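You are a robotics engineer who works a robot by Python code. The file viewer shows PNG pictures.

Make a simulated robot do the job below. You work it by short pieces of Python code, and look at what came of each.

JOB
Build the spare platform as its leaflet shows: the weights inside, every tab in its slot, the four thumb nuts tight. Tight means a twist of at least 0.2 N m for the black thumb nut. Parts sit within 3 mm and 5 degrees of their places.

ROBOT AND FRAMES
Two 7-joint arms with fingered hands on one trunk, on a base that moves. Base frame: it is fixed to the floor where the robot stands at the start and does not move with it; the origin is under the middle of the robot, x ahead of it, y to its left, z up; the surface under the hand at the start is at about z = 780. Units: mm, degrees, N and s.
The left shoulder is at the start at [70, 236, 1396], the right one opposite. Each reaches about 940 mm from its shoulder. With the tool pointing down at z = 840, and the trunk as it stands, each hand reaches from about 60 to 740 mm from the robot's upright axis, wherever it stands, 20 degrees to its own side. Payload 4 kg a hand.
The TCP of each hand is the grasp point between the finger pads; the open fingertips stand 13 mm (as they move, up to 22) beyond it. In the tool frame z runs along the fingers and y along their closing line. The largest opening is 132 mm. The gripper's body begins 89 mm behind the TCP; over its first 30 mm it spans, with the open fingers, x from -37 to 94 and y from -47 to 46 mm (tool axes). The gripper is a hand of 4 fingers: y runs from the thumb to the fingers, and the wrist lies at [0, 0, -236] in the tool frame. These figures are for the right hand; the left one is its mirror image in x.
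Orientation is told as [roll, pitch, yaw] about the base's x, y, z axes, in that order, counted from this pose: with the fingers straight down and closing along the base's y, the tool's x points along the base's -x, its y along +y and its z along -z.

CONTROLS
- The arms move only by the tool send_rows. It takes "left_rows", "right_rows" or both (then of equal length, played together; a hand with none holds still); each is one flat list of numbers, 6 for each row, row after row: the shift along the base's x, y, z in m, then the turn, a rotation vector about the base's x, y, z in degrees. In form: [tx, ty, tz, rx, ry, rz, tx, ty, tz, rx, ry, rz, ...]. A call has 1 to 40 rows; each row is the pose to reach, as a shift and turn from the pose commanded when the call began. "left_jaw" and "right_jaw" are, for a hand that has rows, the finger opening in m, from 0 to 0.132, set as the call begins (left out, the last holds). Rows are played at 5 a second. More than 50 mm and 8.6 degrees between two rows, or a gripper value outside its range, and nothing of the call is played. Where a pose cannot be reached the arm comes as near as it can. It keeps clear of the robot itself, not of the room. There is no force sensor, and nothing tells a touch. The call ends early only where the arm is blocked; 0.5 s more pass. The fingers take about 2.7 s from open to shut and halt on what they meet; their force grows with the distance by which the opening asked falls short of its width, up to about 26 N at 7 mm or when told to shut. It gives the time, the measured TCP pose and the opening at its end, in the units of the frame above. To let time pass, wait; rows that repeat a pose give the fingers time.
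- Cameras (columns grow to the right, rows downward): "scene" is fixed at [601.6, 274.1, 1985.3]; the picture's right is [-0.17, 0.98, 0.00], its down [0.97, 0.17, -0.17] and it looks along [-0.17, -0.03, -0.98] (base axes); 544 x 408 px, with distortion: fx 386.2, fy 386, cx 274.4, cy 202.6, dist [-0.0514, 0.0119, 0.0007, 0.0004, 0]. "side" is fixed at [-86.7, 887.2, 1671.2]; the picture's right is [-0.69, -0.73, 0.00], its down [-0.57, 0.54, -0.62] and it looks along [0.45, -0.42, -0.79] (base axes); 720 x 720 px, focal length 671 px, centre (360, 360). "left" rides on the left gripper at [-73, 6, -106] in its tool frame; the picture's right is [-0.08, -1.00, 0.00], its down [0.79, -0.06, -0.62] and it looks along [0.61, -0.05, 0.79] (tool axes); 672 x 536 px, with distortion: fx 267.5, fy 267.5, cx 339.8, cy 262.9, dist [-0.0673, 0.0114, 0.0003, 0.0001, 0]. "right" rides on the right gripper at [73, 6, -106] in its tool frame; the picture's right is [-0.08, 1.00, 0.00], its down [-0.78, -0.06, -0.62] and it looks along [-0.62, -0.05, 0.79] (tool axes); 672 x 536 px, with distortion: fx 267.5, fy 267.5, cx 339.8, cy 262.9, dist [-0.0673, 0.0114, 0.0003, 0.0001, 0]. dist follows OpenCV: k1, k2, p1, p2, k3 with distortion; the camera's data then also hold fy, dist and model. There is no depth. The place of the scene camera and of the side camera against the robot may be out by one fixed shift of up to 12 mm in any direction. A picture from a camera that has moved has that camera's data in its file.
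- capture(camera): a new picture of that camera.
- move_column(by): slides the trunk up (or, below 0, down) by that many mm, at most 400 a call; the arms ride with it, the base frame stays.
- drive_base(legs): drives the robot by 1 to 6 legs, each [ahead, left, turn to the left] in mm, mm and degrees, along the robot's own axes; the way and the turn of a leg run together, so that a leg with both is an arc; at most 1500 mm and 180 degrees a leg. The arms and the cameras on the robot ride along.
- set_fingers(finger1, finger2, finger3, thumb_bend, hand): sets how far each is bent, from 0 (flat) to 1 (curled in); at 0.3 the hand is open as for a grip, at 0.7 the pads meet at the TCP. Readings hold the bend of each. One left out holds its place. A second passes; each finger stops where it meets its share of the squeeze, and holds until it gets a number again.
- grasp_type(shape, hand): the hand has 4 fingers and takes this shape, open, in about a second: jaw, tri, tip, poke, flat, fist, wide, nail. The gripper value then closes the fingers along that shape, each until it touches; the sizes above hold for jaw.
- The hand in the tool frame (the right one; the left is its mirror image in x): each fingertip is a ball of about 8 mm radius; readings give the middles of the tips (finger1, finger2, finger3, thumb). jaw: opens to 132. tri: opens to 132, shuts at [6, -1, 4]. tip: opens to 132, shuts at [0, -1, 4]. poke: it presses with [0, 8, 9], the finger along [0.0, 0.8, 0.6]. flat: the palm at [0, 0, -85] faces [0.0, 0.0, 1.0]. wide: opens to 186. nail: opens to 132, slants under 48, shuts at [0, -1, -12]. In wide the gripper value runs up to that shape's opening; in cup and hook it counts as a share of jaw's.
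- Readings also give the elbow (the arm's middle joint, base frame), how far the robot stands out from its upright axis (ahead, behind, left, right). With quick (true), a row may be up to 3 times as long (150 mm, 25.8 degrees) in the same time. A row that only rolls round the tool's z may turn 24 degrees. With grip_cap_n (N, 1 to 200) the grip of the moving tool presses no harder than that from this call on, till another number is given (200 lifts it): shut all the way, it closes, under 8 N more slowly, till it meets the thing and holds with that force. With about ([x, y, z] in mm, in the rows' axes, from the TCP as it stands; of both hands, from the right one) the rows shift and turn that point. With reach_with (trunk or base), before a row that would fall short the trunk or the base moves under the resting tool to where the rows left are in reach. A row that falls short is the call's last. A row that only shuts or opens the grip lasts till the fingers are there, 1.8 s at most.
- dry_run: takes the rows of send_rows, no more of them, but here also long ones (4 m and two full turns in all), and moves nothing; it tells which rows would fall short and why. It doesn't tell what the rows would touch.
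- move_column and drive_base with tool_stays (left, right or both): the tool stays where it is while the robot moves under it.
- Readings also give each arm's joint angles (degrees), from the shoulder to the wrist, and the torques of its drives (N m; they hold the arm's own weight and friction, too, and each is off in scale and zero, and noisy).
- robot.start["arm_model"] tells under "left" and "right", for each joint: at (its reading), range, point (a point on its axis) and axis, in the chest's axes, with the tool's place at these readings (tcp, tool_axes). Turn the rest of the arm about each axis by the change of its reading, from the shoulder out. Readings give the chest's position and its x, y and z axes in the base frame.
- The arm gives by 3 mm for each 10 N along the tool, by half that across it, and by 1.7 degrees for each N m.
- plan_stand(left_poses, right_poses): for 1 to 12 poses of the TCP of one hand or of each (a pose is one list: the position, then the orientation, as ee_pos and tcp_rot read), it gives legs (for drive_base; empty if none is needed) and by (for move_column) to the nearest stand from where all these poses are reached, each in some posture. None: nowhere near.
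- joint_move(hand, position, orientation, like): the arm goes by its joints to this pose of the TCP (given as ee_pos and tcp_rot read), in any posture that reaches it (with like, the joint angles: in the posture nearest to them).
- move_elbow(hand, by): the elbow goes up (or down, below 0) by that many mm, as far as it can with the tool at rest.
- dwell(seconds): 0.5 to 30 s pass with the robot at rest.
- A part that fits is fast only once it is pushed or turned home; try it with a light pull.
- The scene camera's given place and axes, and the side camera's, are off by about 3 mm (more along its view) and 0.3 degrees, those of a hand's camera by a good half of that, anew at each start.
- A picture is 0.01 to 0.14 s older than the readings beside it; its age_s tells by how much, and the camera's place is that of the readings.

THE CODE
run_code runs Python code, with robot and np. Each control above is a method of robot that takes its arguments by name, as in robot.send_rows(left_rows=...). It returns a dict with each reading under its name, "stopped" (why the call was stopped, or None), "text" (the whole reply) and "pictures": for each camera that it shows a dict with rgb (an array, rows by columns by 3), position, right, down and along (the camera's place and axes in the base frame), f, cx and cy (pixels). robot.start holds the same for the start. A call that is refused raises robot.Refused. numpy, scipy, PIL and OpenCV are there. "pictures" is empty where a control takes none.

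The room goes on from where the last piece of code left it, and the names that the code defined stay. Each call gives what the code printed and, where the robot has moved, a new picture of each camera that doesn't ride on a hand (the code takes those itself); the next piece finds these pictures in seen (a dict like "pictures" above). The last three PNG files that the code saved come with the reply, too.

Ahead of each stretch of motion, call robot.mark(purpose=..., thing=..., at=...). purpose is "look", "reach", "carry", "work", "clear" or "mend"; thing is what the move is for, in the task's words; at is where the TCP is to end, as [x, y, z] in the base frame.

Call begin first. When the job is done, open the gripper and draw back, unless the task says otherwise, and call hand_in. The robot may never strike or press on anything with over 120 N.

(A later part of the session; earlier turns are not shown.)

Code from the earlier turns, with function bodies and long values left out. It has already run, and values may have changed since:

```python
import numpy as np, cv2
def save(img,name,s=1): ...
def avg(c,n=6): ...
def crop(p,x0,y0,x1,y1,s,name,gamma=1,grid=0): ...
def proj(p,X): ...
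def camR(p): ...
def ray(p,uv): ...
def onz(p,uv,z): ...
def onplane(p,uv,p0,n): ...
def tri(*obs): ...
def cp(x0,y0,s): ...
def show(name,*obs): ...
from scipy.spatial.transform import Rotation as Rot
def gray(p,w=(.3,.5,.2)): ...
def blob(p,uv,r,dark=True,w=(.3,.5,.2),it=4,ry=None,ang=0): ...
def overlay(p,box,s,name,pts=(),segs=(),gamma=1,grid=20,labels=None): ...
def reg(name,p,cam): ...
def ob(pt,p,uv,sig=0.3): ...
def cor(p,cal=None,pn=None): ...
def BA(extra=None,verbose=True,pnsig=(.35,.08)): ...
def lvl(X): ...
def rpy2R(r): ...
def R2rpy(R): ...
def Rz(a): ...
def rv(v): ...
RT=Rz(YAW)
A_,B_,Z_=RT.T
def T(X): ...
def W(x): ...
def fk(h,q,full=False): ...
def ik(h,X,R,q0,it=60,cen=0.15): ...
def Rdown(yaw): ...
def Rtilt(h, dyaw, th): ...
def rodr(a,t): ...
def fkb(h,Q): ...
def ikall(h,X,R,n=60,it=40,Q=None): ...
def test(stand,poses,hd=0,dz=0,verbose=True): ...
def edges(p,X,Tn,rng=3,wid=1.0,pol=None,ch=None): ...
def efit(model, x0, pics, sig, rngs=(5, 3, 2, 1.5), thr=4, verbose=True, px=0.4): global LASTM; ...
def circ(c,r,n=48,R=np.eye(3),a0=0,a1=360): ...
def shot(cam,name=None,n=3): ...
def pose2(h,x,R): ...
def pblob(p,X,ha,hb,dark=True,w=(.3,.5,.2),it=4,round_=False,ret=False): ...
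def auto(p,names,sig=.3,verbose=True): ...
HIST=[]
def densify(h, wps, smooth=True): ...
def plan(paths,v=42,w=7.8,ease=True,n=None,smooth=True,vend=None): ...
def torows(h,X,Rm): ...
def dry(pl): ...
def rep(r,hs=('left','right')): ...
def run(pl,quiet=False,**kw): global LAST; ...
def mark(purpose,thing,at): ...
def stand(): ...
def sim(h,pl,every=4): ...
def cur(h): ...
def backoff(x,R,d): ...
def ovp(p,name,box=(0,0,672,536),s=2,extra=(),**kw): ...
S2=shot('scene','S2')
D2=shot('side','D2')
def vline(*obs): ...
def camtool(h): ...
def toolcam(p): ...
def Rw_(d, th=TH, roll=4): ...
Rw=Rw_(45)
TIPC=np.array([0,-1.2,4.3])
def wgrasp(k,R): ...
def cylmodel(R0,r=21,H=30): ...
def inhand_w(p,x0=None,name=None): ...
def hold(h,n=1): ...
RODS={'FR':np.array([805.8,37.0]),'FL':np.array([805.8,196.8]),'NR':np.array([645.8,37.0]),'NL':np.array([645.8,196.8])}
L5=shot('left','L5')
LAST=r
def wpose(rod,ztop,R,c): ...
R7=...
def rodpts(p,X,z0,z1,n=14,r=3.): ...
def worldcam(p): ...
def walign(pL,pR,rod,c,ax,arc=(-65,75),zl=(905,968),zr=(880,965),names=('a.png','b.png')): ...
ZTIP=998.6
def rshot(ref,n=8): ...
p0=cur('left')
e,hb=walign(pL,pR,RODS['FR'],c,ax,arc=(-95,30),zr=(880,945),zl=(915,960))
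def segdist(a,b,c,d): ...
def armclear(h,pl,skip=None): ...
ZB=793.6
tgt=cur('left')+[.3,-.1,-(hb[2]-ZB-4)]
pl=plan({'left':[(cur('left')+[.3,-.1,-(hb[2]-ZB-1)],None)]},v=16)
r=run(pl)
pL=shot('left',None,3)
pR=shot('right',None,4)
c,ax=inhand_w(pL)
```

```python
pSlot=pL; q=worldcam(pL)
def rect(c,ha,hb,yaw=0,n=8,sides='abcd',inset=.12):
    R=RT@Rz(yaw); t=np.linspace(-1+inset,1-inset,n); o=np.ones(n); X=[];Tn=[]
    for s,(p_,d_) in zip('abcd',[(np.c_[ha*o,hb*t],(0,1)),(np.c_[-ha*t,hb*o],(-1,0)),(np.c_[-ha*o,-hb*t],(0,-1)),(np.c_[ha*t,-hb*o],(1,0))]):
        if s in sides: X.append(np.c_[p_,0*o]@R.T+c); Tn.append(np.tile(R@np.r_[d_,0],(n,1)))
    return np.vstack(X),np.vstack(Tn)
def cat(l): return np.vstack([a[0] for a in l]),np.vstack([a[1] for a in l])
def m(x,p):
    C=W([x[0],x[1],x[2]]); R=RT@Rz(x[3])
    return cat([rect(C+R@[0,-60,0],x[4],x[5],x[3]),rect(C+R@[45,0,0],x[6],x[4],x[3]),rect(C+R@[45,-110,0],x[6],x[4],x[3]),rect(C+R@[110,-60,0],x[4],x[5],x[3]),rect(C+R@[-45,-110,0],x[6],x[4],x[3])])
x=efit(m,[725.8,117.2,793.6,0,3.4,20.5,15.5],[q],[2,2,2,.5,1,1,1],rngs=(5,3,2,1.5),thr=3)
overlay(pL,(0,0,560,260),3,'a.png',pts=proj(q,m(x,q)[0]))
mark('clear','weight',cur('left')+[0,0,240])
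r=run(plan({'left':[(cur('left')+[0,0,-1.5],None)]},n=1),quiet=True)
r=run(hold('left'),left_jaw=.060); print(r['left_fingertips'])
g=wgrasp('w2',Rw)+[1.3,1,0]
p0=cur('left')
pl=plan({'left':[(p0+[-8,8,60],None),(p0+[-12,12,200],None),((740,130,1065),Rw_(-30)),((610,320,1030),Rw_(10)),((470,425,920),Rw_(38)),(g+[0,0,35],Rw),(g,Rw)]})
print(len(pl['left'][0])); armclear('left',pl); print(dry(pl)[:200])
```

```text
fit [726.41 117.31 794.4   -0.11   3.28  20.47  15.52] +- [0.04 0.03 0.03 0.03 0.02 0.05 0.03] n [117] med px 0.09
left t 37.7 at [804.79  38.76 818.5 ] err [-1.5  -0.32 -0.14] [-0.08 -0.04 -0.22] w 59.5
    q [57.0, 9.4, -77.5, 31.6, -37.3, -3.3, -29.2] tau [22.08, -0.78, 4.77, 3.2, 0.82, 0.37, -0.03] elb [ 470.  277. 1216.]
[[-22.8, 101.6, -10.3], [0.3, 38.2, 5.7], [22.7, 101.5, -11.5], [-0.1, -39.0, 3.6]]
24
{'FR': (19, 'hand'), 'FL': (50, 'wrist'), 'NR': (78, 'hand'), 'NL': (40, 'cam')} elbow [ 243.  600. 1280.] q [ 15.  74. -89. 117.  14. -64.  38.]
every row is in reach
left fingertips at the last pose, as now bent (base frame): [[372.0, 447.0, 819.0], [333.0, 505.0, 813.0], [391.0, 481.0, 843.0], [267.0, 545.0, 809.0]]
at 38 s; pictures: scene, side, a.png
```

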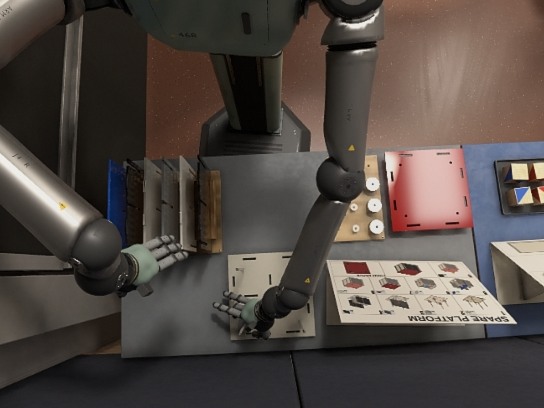

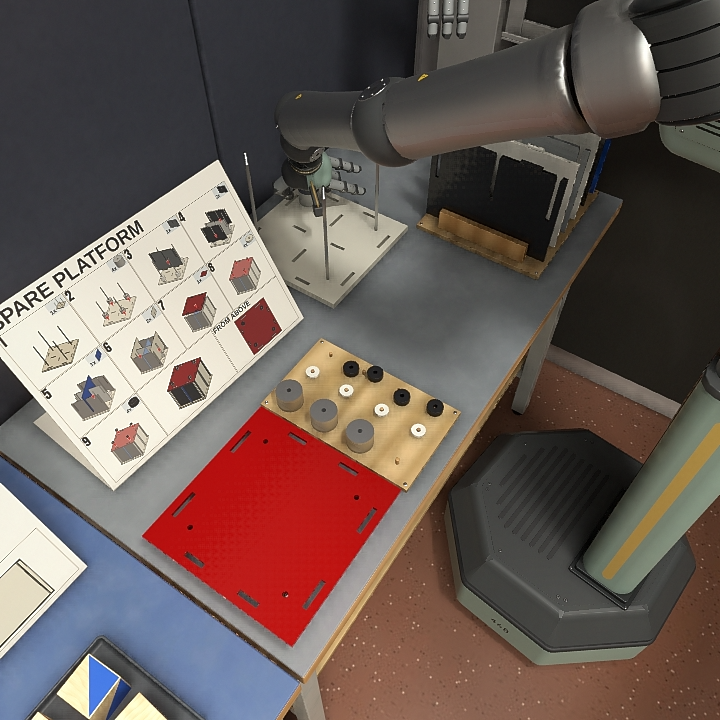

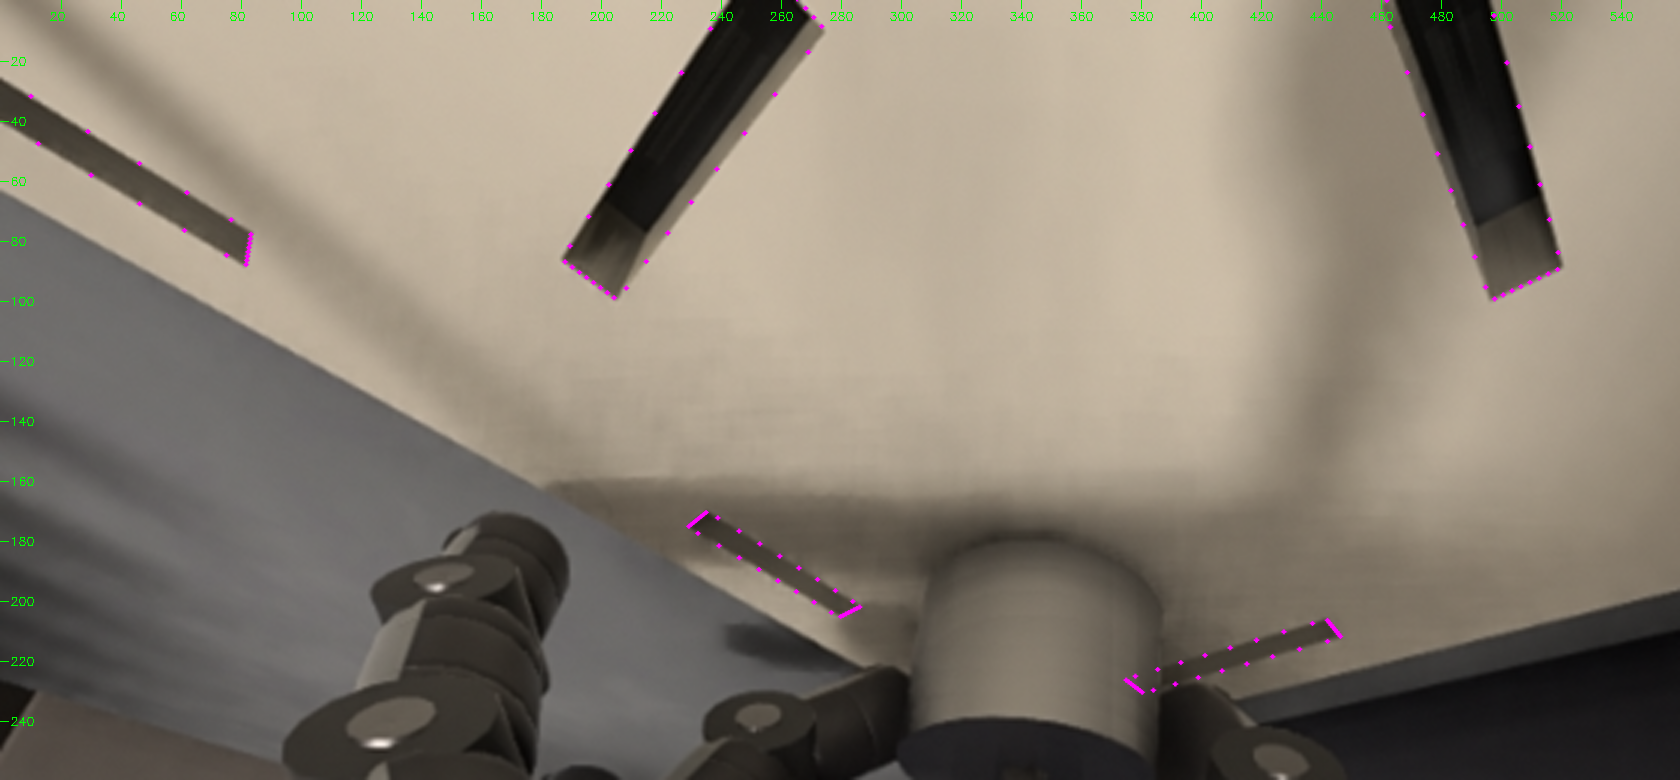

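```python
pl=plan({'left':[(p0+[-8,8,60],None),(p0+[-14,14,215],None),((740,130,1070),Rw_(-30)),((610,320,1030),Rw_(10)),((470,425,920),Rw_(38)),(g+[0,0,35],Rw),(g,Rw)]})
t=dry(pl); print(t[:30])
mark('reach','weight',g)
r=run(pl)
pL=shot('left'); c,ax=inhand_w(pL,name='a.png'); off=T(pL['Rt']@(c-TIPC))-[0,0,8]; print('off',off)
```

```text
every row is in reach
left fin
left t 43.6 at [408.95 442.29 815.3 ] err [-0.13 -2.35  1.31] [-0.16 -0.01 -0.27] w 59.4
    q [19.8, 74.2, -96.1, 119.5, 20.0, -65.9, 35.2] tau [4.2, 11.14, 3.12, 5.27, 0.64, -0.29, 0.02] elb [ 255.  601. 1278.]
fit [ 3.29 -4.03 -1.41 -0.   -0.09] +- [0.13 0.06 0.19 0.16 0.17] n [82] med px 0.04
off [-2.4   2.27 -1.64]
at 44 s; pictures: scene, side, a.png
```

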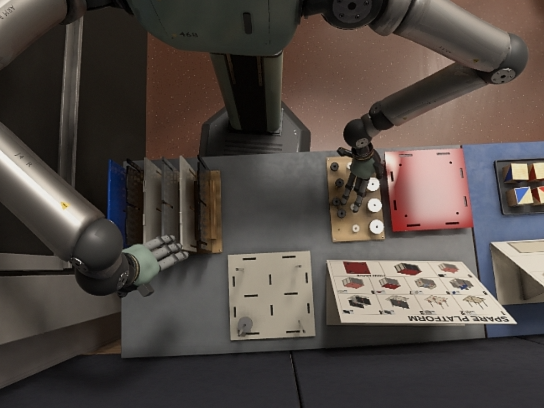

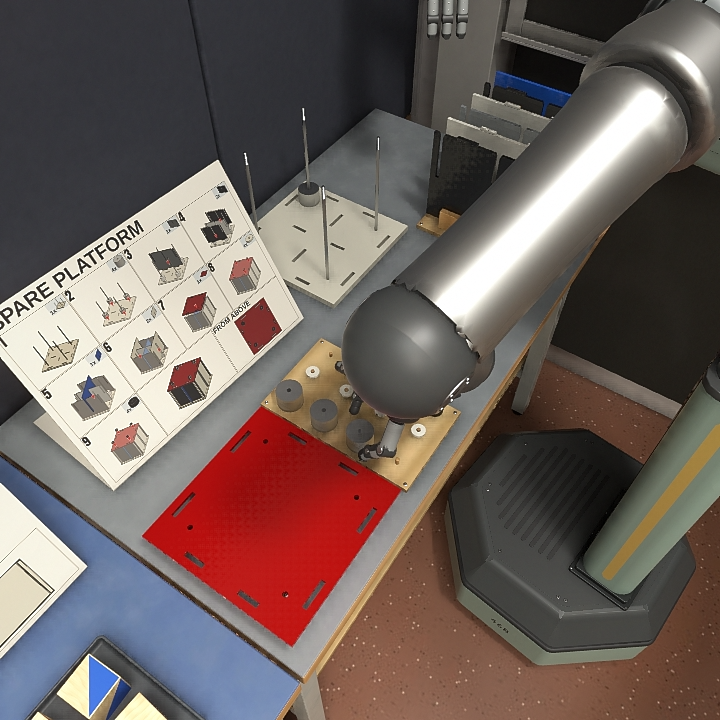

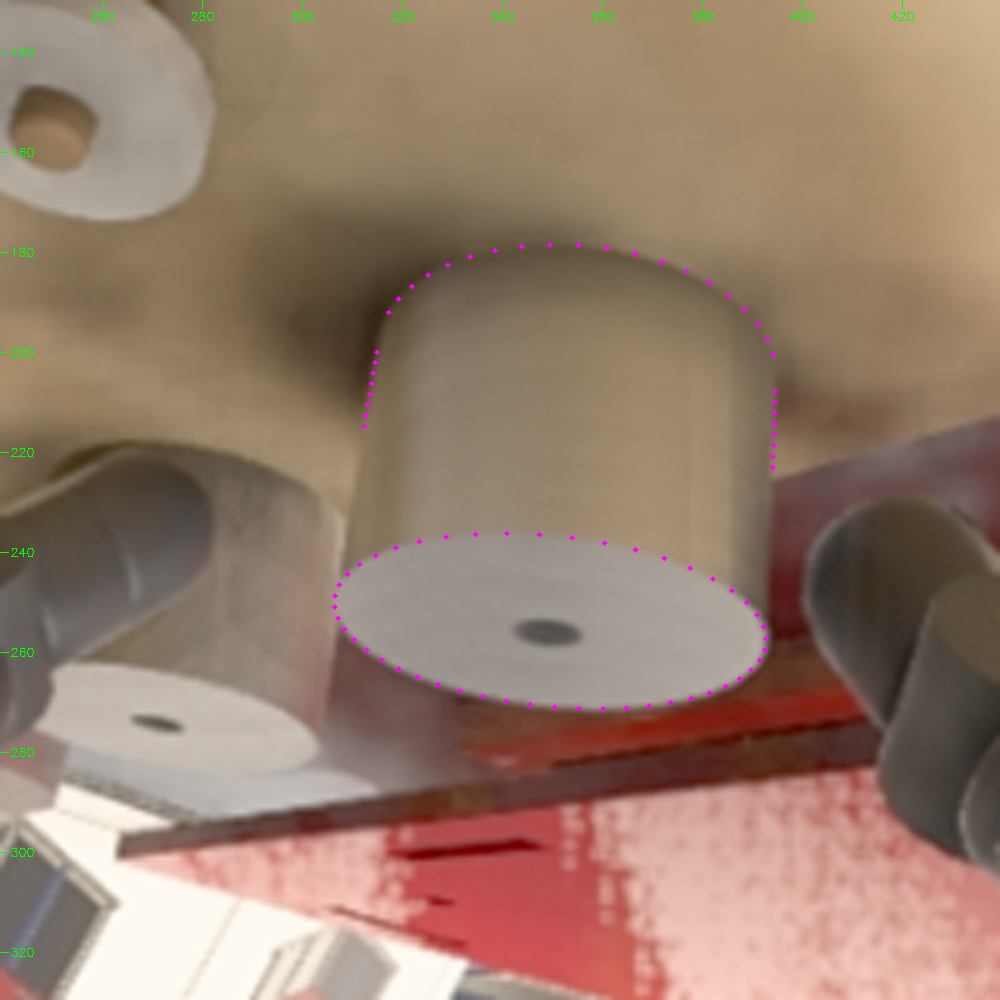

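```python
print('wall seam',vline((S2,[296,380]),(D2,[202,70])))
def pick_w(off):
    r=run(plan({'left':[(cur('left')+.65*off,None)]},n=1),left_jaw=0.0,quiet=True)
    r=run(plan({'left':[(cur('left')+[0,0,34],None)]},v=12))
    p=shot('left'); c,ax=inhand_w(p,name='a.png'); print(c,T(p['Rt']@ax)*57.3); return c,ax
mark('carry','weight',[*RODS['FL'],819])
c,ax=pick_w(off)
RODS={k:RODS['FR']+v for k,v in{'FR':[0,0],'FL':[.2,160],'NR':[-160,.2],'NL':[-159.8,160.2]}.items()}
Rp=Rw_(35); pre=wpose(RODS['FL'],ZTIP+30+12,Rp,c)+[1,.7,0]
pl=plan({'left':[(cur('left')+[25,-5,22],None),((520,400,930),Rw_(40)),((620,310,1030),Rw_(36)),((730,220,1068),Rp),(pre,Rp)]})
print(len(pl['left'][0]),dry(pl)[:300])
pl2={'left':(np.vstack([pl['left'][0],pre-0+0 if 0 else W(pre)+np.outer(np.linspace(0,-217,10),Z_)]),np.concatenate([pl['left'][1],[Rp]*10]))}
armclear('left',pl2); print(dry(pl2)[:300])
```

```text
wall seam [900.18 168.62   0.  ]
left t 46.5 at [406.11 443.34 847.9 ] err [-1.41 -2.77  0.97] [-0.22 -0.07 -0.22] w 35.3
    q [20.0, 78.7, -94.7, 125.4, 18.6, -67.4, 35.2] tau [3.84, 11.7, 3.51, 5.51, 1.01, -0.5, -0.06] elb [ 244.  614. 1302.]
fit [ 6.32 -1.12  1.1  -7.78  6.66] +- [0.21 0.09 0.29 0.23 0.23] n [56] med px 0.23
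[ 6.32 -1.12  1.1 ] [ 6.63  7.74 56.39]
16 every row is in reach
left fingertips at the last pose, as now bent (base frame): [[785.0, 298.0, 1030.0], [758.0, 351.0, 1036.0], [811.0, 329.0, 1054.0], [719.0, 385.0, 1034.0]]
{'FR': (91, 'hand'), 'FL': (19, 'hand'), 'NR': (56, 'cam'), 'NL': (28, 'wrist')} elbow [ 487.  270. 1258.] q [  68.    9. -116.   41.  -46.  -24.   81.]
every row is in reach
left fingertips at the last pose, as now bent (base frame): [[785.0, 298.0, 813.0], [758.0, 351.0, 819.0], [811.0, 329.0, 837.0], [719.0, 385.0, 817.0]]
at 46 s; pictures: scene, side, a.png
```

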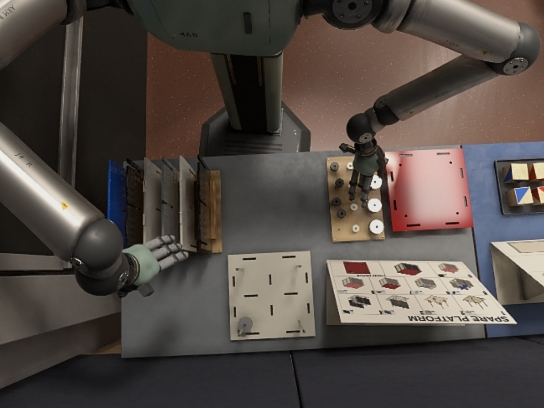

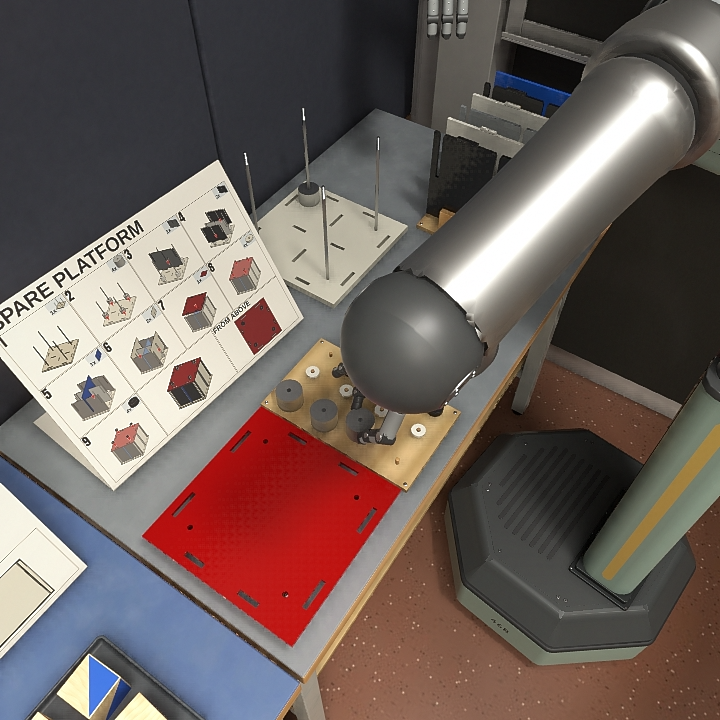

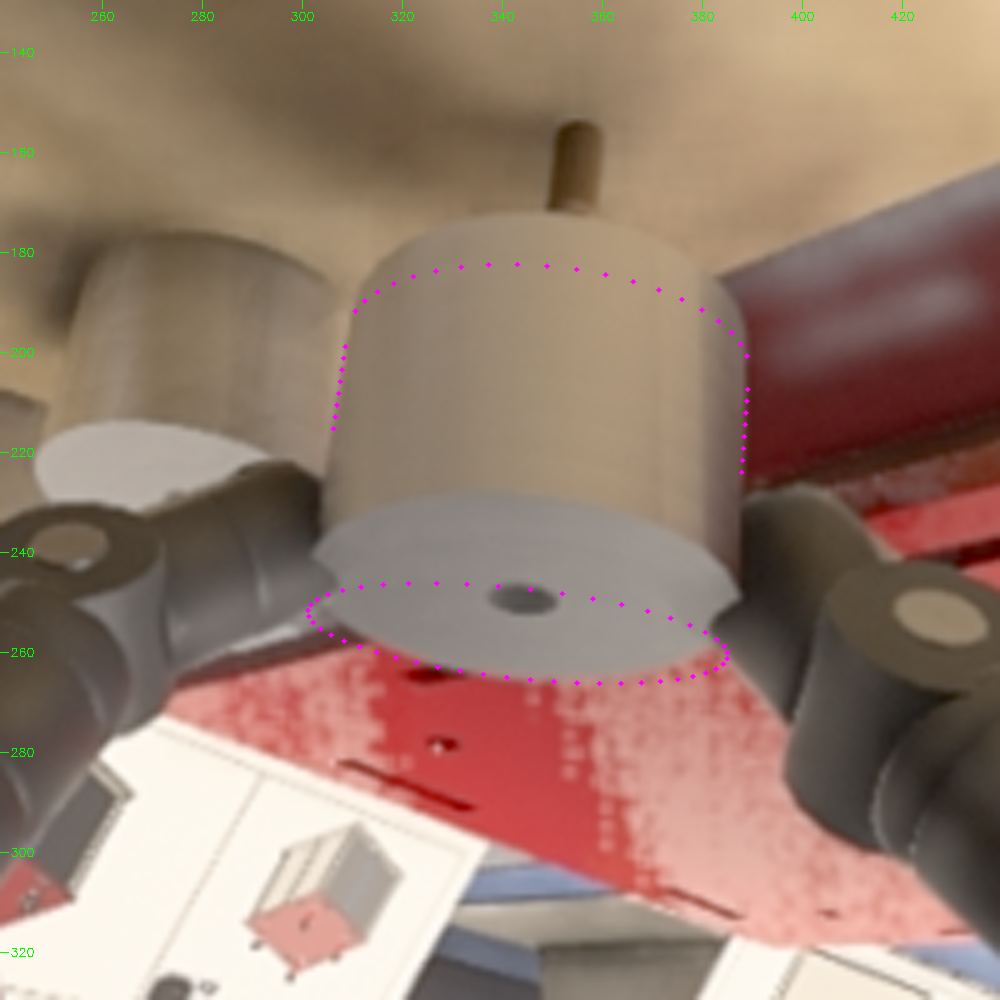

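```python
def inhand_w(p,x0=None,name=None):
    tq=toolcam(p); R0=p['Rt'].T@RT; m=cylmodel(R0); best=None
    for dz in([8,5,2.5] if x0 is None else [None]):
        xi=np.r_[TIPC+dz*R0[:,2],0,0] if x0 is None else np.r_[x0,0,0]
        x=efit(m,xi,[tq],[3,3,3,3,3],rngs=(6,4,2,1.5),thr=2,verbose=False)
        e,n,st=edges(tq,*m(x,tq),1.5); sc_=((np.abs(((proj(tq,m(x,tq)[0])-e)*n).sum(1))<.5)&(st>1.5)).sum()
        if best is None or sc_>best[0]: best=(sc_,x)
    x=best[1]; R=rv(np.r_[x[3:5],0]@R0.T)@R0; print('in hand',x,'inliers',best[0],'top above tips',round((x[:3]-TIPC)@R[:,2],1))
    if name: overlay(p,(240,130,440,330),5,name,pts=proj(tq,m(x,tq)[0]),gamma=.6)
    return x[:3],R[:,2]
p=shot('left'); c,ax=inhand_w(p,name='a.png'); print(LAST['left_fingertips'])
_=inhand_w(L5)
r=robot.dwell(seconds=1); LAST=r
p=shot('left'); c,ax=inhand_w(p)
```

```text
in hand [ 1.46 -1.16  1.03  0.14 -1.43] inliers 77 top above tips 3.6
[[-22.8, 79.7, 3.2], [-0.1, 23.7, 5.2], [22.9, 78.9, 2.0], [0.7, -28.6, 3.2]]
in hand [ 4.11 -0.38 -2.95  0.15 -0.27] inliers 82 top above tips 8.4
in hand [ 1.56 -1.08  1.06  0.19 -1.37] inliers 77 top above tips 3.6
at 47 s; pictures: scene, side, a.png
```

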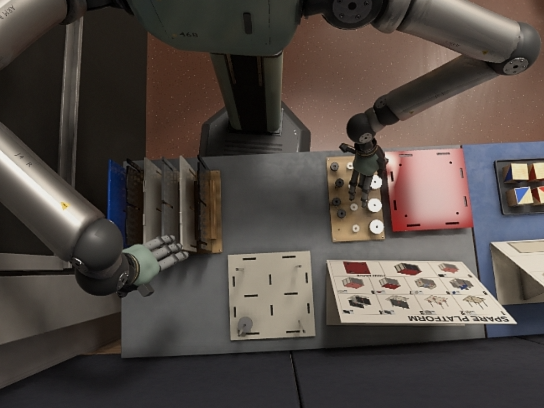

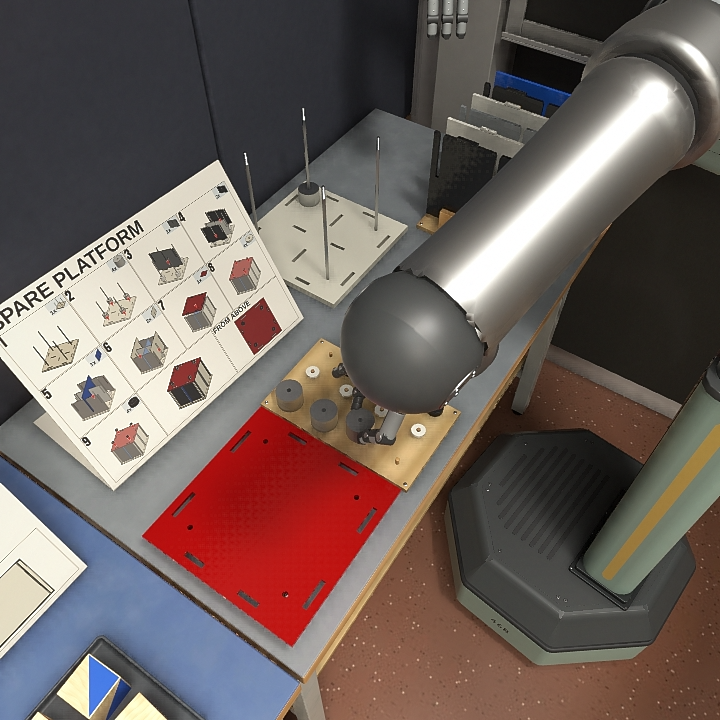

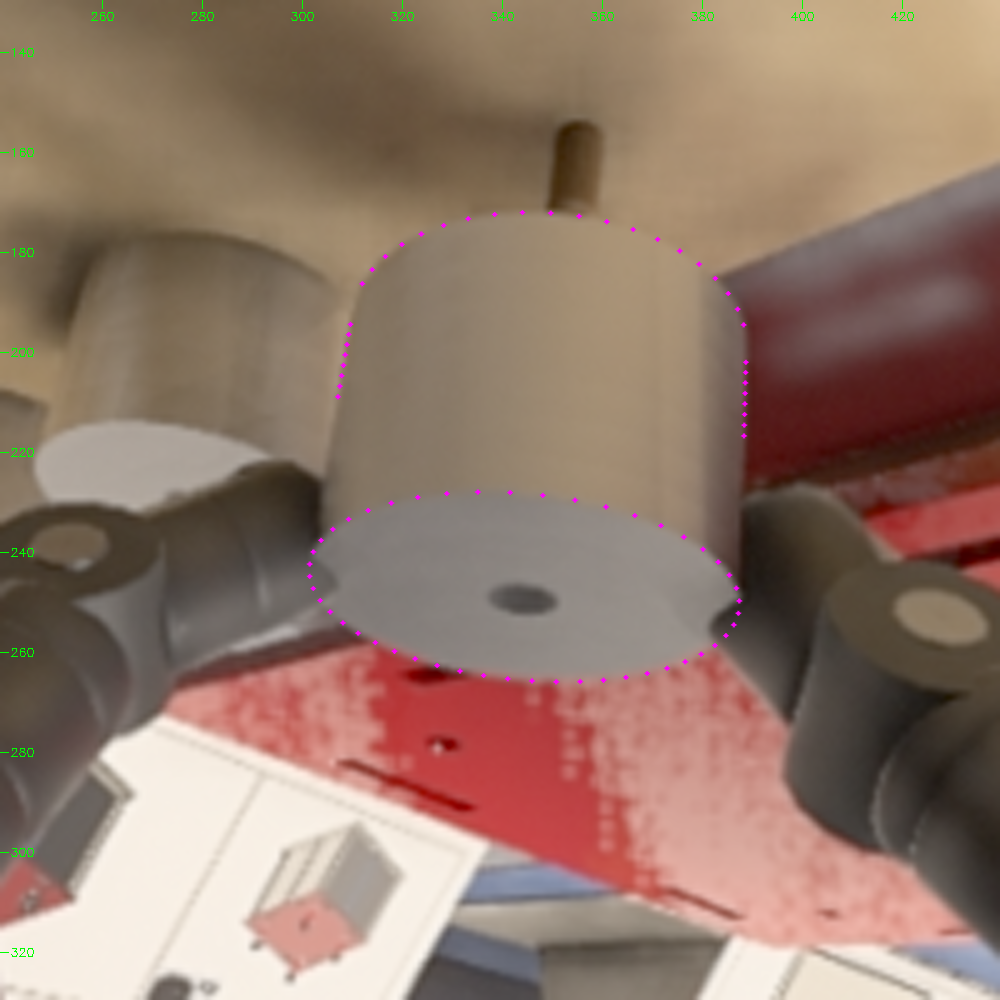

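```python
def upright(R,ax):
    v=R@ax; k=np.cross(v,Z_); return Rot.from_rotvec(k).as_matrix()@R
def addhold(pl,n=1): return {h:(np.vstack([X]+[X[-1:]]*n),np.concatenate([R]+[R[-1:]]*n)) for h,(X,R) in pl.items()}
def rerr(h):
    # reading minus commanded rotation, averaged over the last calls
    return Rot.from_rotvec(np.mean([Rot.from_matrix(rpy2R(r[h+'_tcp_rot'])@cm[h][1].T).as_rotvec() for r,cm in HIST[-4:]],0)).as_matrix()
Rp=upright(Rw_(35),ax); pre=wpose(RODS['FL'],ZTIP+30+10,Rp,c)+[1.4,.8,0]
pl=addhold(plan({'left':[(cur('left')+[25,-5,24],None),((520,400,935),Rw_(40)),((620,310,1035),Rw_(36)),((730,220,1072),Rp),(pre,Rp)]},v=34))
print(dry(pl)[:30]); r=run(pl)
pL=shot('left',None,4); pR=rshot(R7)
c,ax=inhand_w(pL); print(T(pL['Rt']@ax)*57.3)
e,hb=walign(pL,pR,RODS['FL'],c,ax,arc=(-70,70),zr=(880,955),zl=(915,968))
crop(pL,200,0,500,300,3,'c.png',.6)
```

```text
every row is in reach
left fin
left t 52.1 at [ 804.69  194.97 1038.5 ] err [-1.78 -1.27 -0.31] [ 0.02 -0.33 -0.26] w 35.2
    q [97.8, 19.6, -118.9, 75.7, -67.6, -16.8, 100.2] tau [24.21, -0.59, 7.67, -2.93, 0.08, -0.91, -0.08] elb [ 515.  332. 1424.]
in hand [ 0.98 -0.68  1.84 -0.07 -0.75] inliers 75 top above tips 2.6
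[-0.75  0.07 57.3 ]
fit [806.56 196.48   0.5   -1.27  -0.26   3.04   3.64] +- [0.76 1.21 0.6  0.89 0.63 0.04 0.1 ] n [28, 49] med px 0.07
hole [ 806.69  195.16 1007.1 ] rod [806.56 196.48] rod-hole [-0.13  1.31]
at 52 s; pictures: scene, side, a.png, b.png, c.png
```

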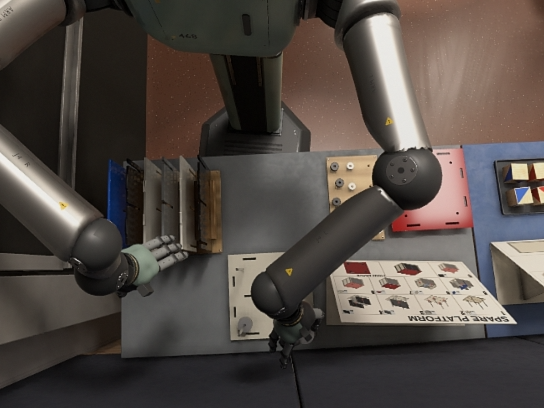

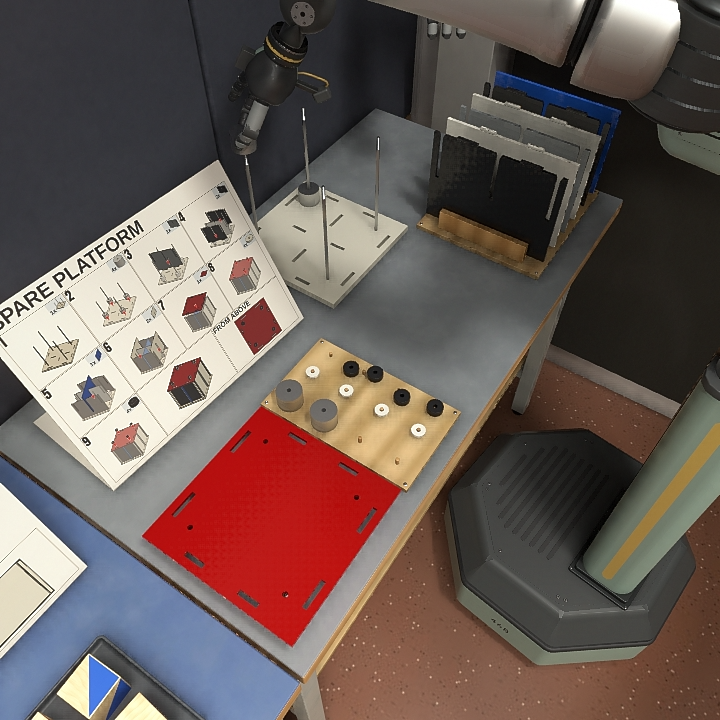

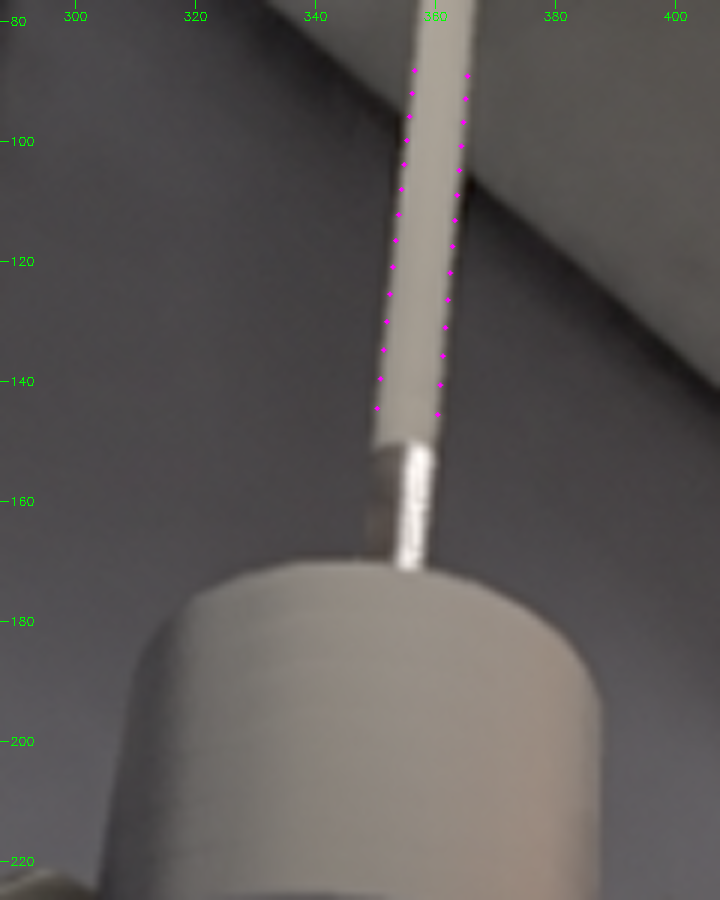

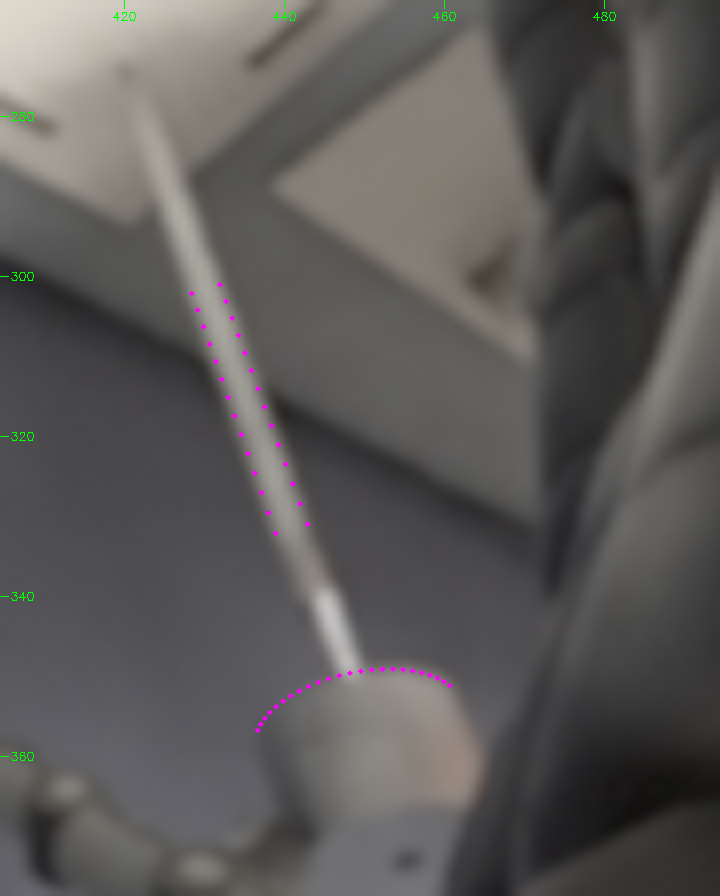

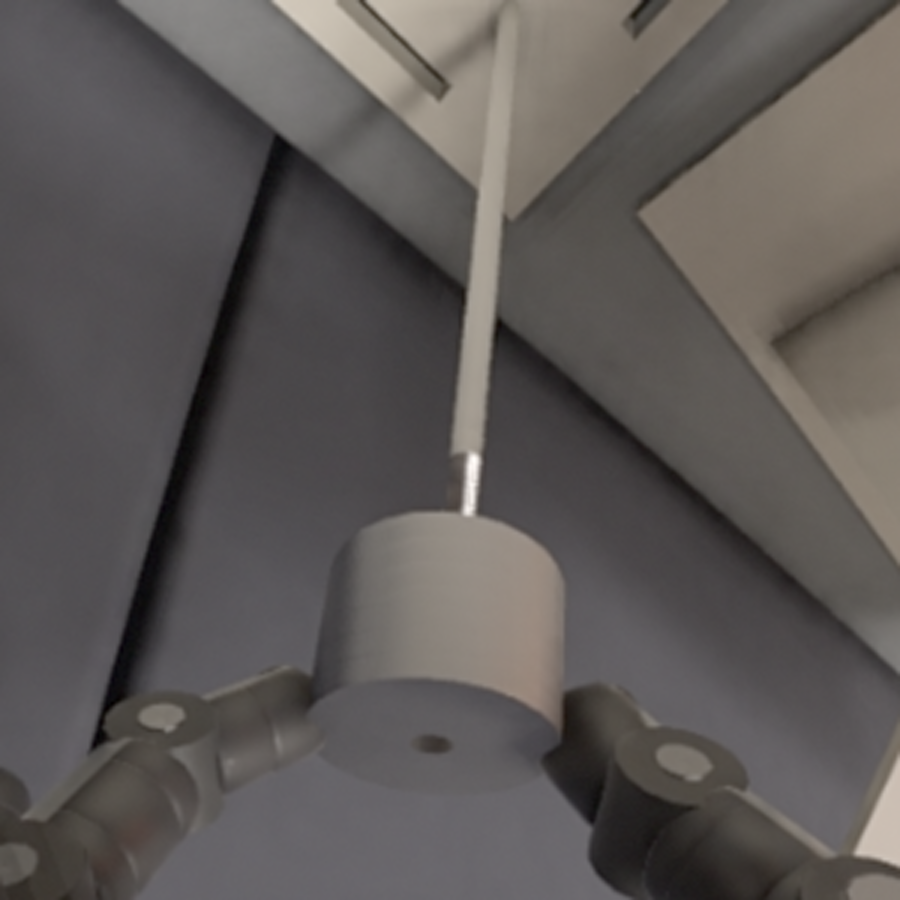

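```python
ZRING=974.6
def walign(pL,rod,c,ax,others=(),zl=(915,968),names=('a.png','b.png','c.png'),ring=True):
    # others: (picture, arc, z range of the rod)
    qL=worldcam(pL); qs=[cor(o[0]) for o in others]; hole=pL['tcp']+pL['Rt']@(c-30*ax); cfg={id(q):(i,o) for i,(q,o) in enumerate(zip(qs,others))}
    def m(x,p):
        X=W([x[0],x[1],0]); d=W(x[2:5])
        if p is qL:
            l=[rodpts(p,X,*zl,r=x[5])]
            if ring:
                v=p['position']-X; az=np.degrees(np.arctan2(v[1],v[0])); l.append(circ(X+[0,0,ZRING],3,6,a0=az-50,a1=az+70))
            a,b=cat(l); return a-d,b
        i,(pp_,arc,zr)=cfg[id(p)]
        v=p['position']-hole; az=np.degrees(np.arctan2(v[1],v[0]))
        return cat([rodpts(p,X,*zr,r=x[6+i]),circ(hole+d,21+(x[6+i]-3)*.5,24,a0=az+arc[0],a1=az+arc[1])])
    x=efit(m,[*rod,0,0,0,3]+[3]*len(qs),[qL]+qs,[2,2,2,2,.7,.3]+[.4]*len(qs),rngs=(4,2.5,1.5),thr=1.2,px=.25)
    hb=T(hole)+x[2:5]; e=x[:2]-hb[:2]
    for q,nm,hw in zip([qL]+qs,names,(60,40,30)):
        uv=proj(q,hole)[0].astype(int); overlay(q,(max(0,uv[0]-hw),max(0,uv[1]-hw*3//2),uv[0]+hw,uv[1]+hw*3//2),int(400/hw),nm,pts=proj(q,m(x,q)[0]),gamma=.6)
    print('hole',hb,'rod',x[:2],'rod-hole',e); return e,hb
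pD=shot('side')
e1,hb=walign(pL,RODS['FL'],c,ax,[(pR,(-70,70),(880,955))])
e,hb=walign(pL,RODS['FL'],c,ax,[(pR,(-70,70),(880,955)),(pD,(-80,80),(900,965))])
```

```text
fit [806.88 196.98   0.52  -1.02  -0.35   3.05   3.64] +- [0.23 0.38 0.63 0.66 0.62 0.04 0.1 ] n [34, 49] med px 0.07
hole [ 806.71  195.42 1007.01] rod [806.88 196.98] rod-hole [0.17 1.56]
fit [806.35 196.11   0.61  -1.41  -0.78   3.03   3.59   2.74] +- [0.08 0.11 0.19 0.15 0.17 0.03 0.1  0.1 ] n [34, 49, 52] med px 0.09
hole [ 806.8   195.03 1006.58] rod [806.35 196.11] rod-hole [-0.45  1.08]
at 52 s; pictures: a.png, b.png, c.png
```

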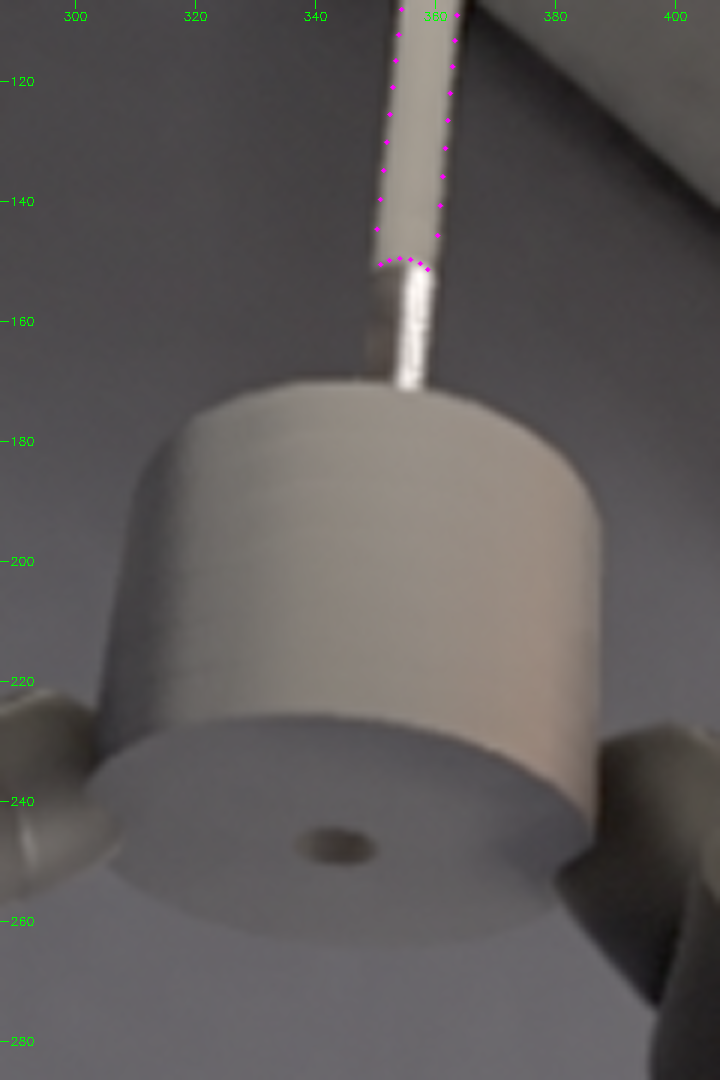

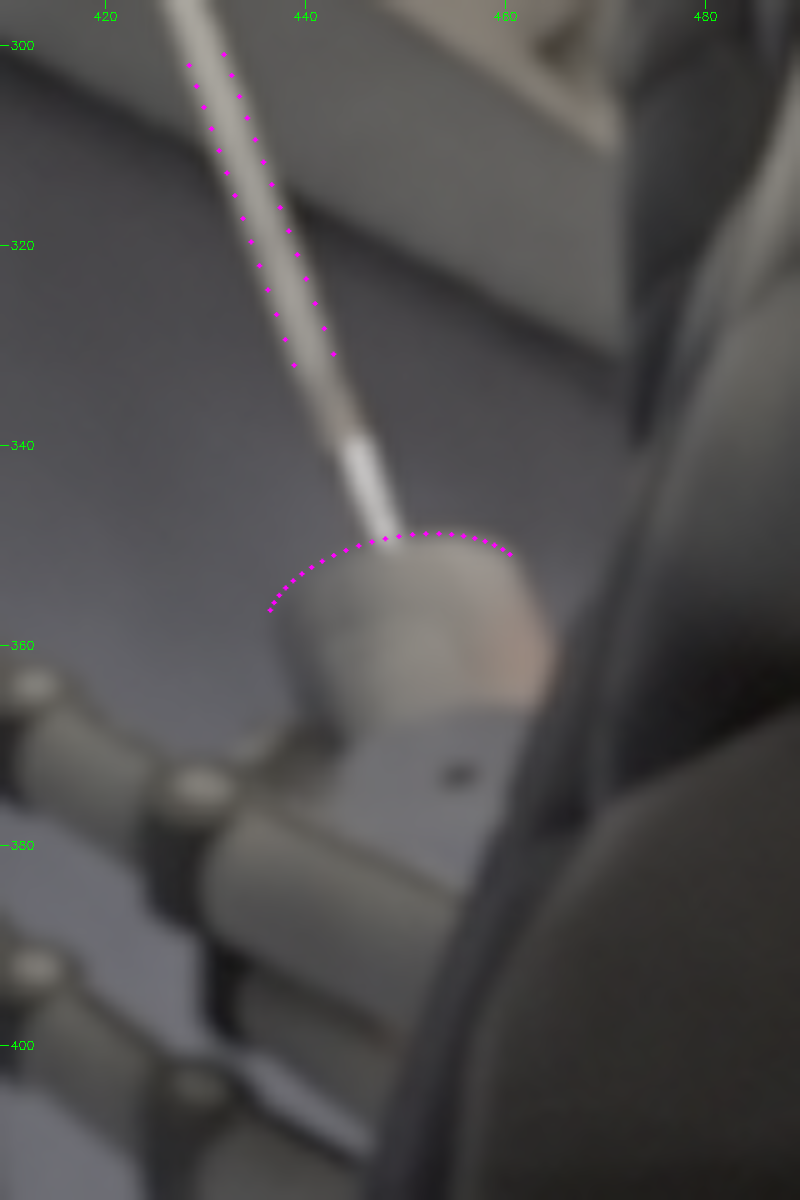

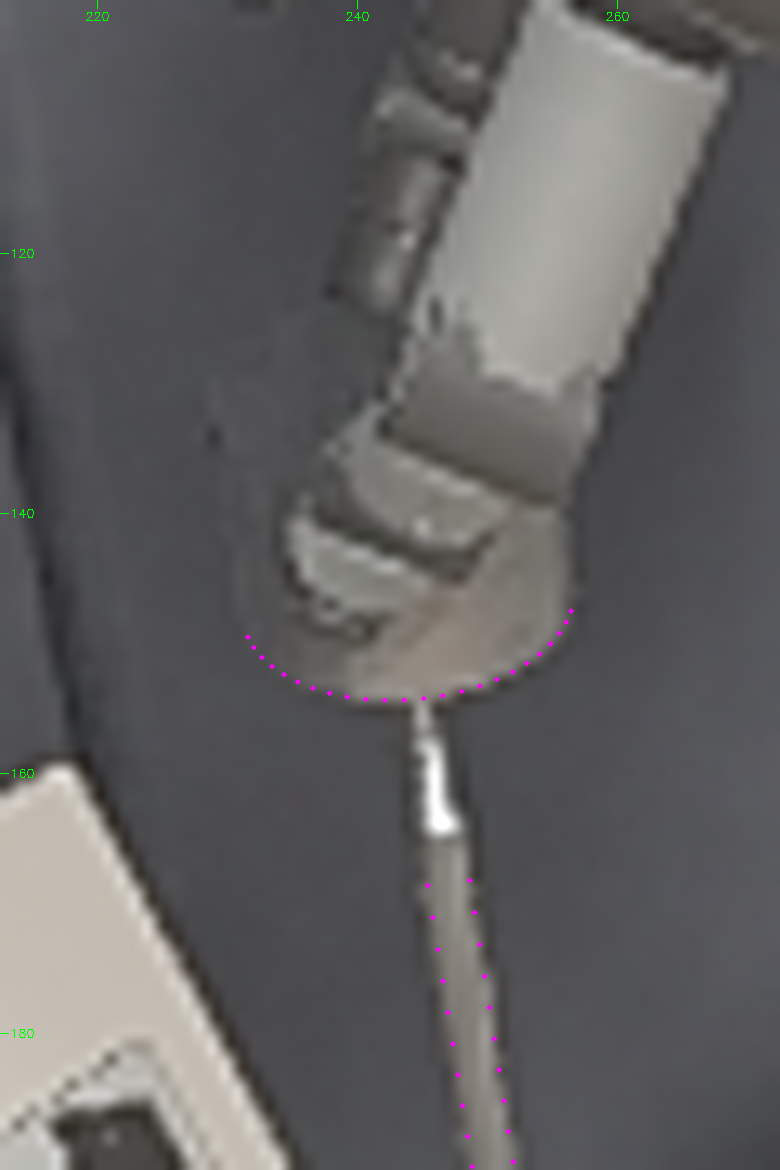

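```python
r=run(plan({'left':[(cur('left')+[-.2,1.1,-2],None),(cur('left')+[-.2,1.1,-5.5],None)]},n=3,ease=False))
pL=shot('left',None,4); pR=rshot(R7); pD=shot('side')
c,ax=inhand_w(pL)
e1,hb=walign(pL,RODS['FL'],c,ax,[(pR,(-70,70),(880,955))],names=())
e,hb=walign(pL,RODS['FL'],c,ax,[(pR,(-70,70),(880,955)),(pD,(-80,80),(900,965))],names=('a.png',))
```

```text
left t 53.8 at [ 805.78  196.15 1034.2 ] err [-0.49 -1.18  0.89] [ 0.02 -0.33 -0.26] w 35.2
    q [97.3, 19.8, -119.0, 75.6, -67.3, -17.1, 100.0] tau [24.82, -0.37, 8.01, -2.86, -0.08, -0.87, -0.05] elb [ 516.  338. 1423.]
in hand [ 0.95 -0.61  1.86 -0.13 -0.71] inliers 74 top above tips 2.6
fit [807.1  197.58  -0.31  -0.19  -0.42   3.05   3.63] +- [0.22 0.37 0.64 0.65 0.63 0.04 0.1 ] n [34, 50] med px 0.07
hole [ 806.97  197.34 1002.62] rod [807.1  197.58] rod-hole [0.12 0.24]
fit [806.26 196.21  -0.47  -1.06  -0.49   3.03   3.58   2.75] +- [0.08 0.11 0.2  0.15 0.18 0.03 0.1  0.09] n [34, 50, 52] med px 0.1
hole [ 806.82  196.47 1002.54] rod [806.26 196.21] rod-hole [-0.55 -0.26]
at 54 s; pictures: scene, side, a.png
```

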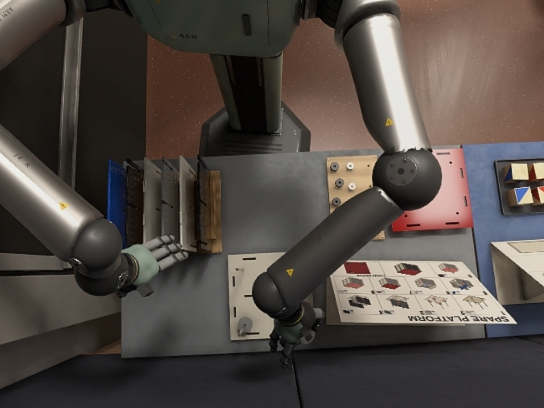

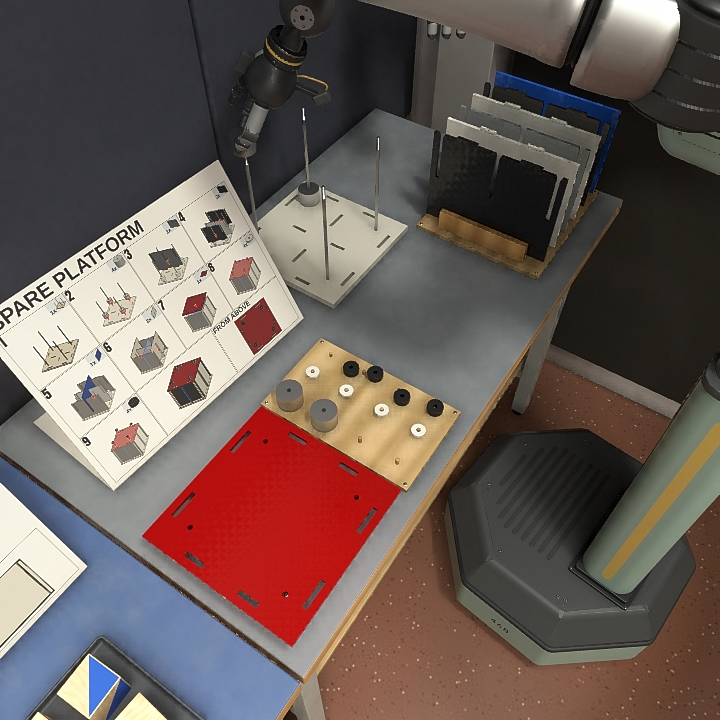

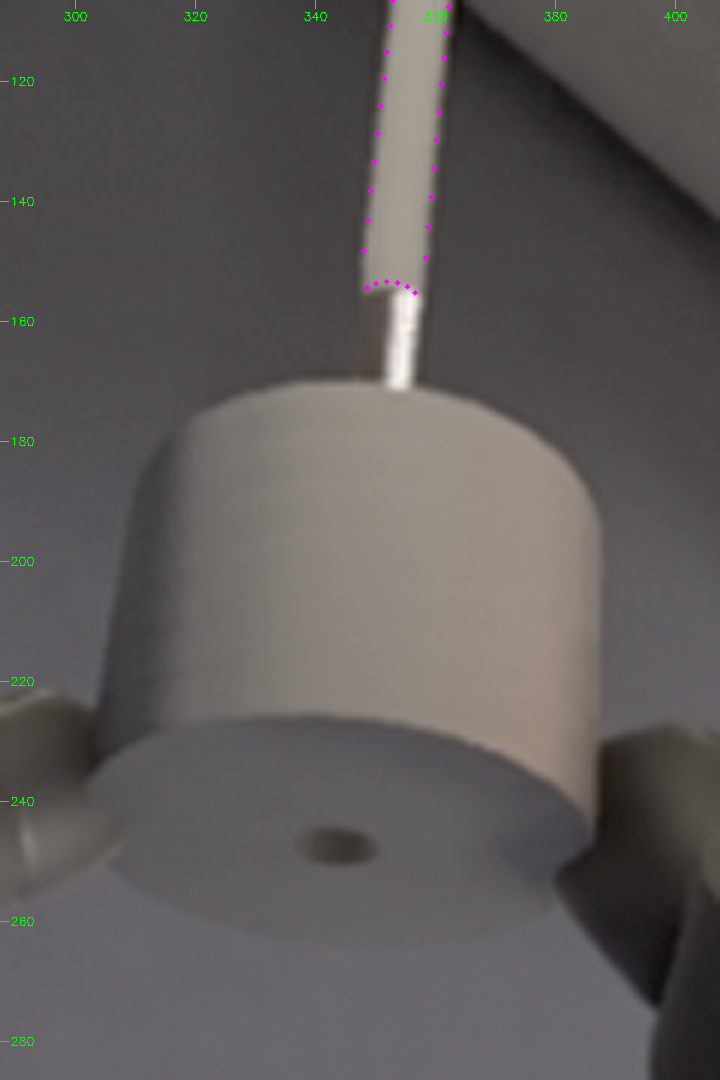

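```python
def insert_w(rod,c0,ax0,hb,e):
    p0=cur('left'); tau0=np.array(LAST['left_joint torques'])
    d=hb[2]-ZTIP+7
    r=run(plan({'left':[(p0+[e[0],e[1],-2],None),(p0+[e[0],e[1],-d],None)]},n=6,ease=False))
    p=shot('left'); c,ax=inhand_w(p,x0=c0); hz=(p['tcp']+p['Rt']@(c-30*ax))[2]
    dt=np.array(r['left_joint torques'])-tau0
    print('slip',c-c0,'hole z',hz,'dtau',dt)
    return np.linalg.norm(c-c0)<.8 and hz<ZTIP-4.5 and np.abs(dt).max()<2.5,c,ax,hb[2]-d
ok,c,ax,hz=insert_w('FL',c,ax,hb,(-.15,0))
if ok:
    pl=plan({'left':[(cur('left')+[0,0,-(hz-ZB+.5)],None)]},v=16); armclear('left',pl)
    r=run(pl); p=shot('left'); c,ax=inhand_w(p,x0=c); print(T(p['tcp']+p['Rt']@(c-30*ax))); crop(p,0,0,672,536,2,'a.png',.8); pSlot2=p
```

```text
left t 55.3 at [ 806.1   196.19 1022.5 ] err [-0.03 -1.15  0.13] [ 0.03 -0.19 -0.21] w 35.2
    q [96.1, 19.5, -119.2, 74.8, -66.4, -17.8, 99.8] tau [24.66, -0.1, 7.79, -2.12, 0.07, -0.97, 0.01] elb [ 520.  333. 1418.]
in hand [ 0.87 -0.53  1.8  -0.04 -0.46] inliers 67 top above tips 2.6
slip [-0.08  0.08 -0.06] hole z 991.3474858453071 dtau [-0.16  0.27 -0.22  0.74  0.15 -0.1   0.06]
{'FR': (91, 'hand'), 'FL': (12, 'hand'), 'NR': (61, 'cam'), 'NL': (32, 'wrist')} elbow [ 492.  255. 1271.] q [  72.    7. -127.   40.  -46.  -14.   88.]
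left t 58.7 at [804.72 196.91 825.5 ] err [-1.4  -0.43  1.63] [ 0.03 -0.19 -0.21] w 35.1
    q [72.1, 9.2, -122.7, 45.9, -47.1, -20.2, 88.0] tau [23.54, -0.36, 4.72, -1.95, 0.14, -0.72, 0.03] elb [ 500.  273. 1274.]
in hand [ 0.93 -0.25  1.74 -0.07  0.31] inliers 54 top above tips 2.7
[805.83 197.98 794.44]
at 59 s; pictures: scene, side, a.png
```

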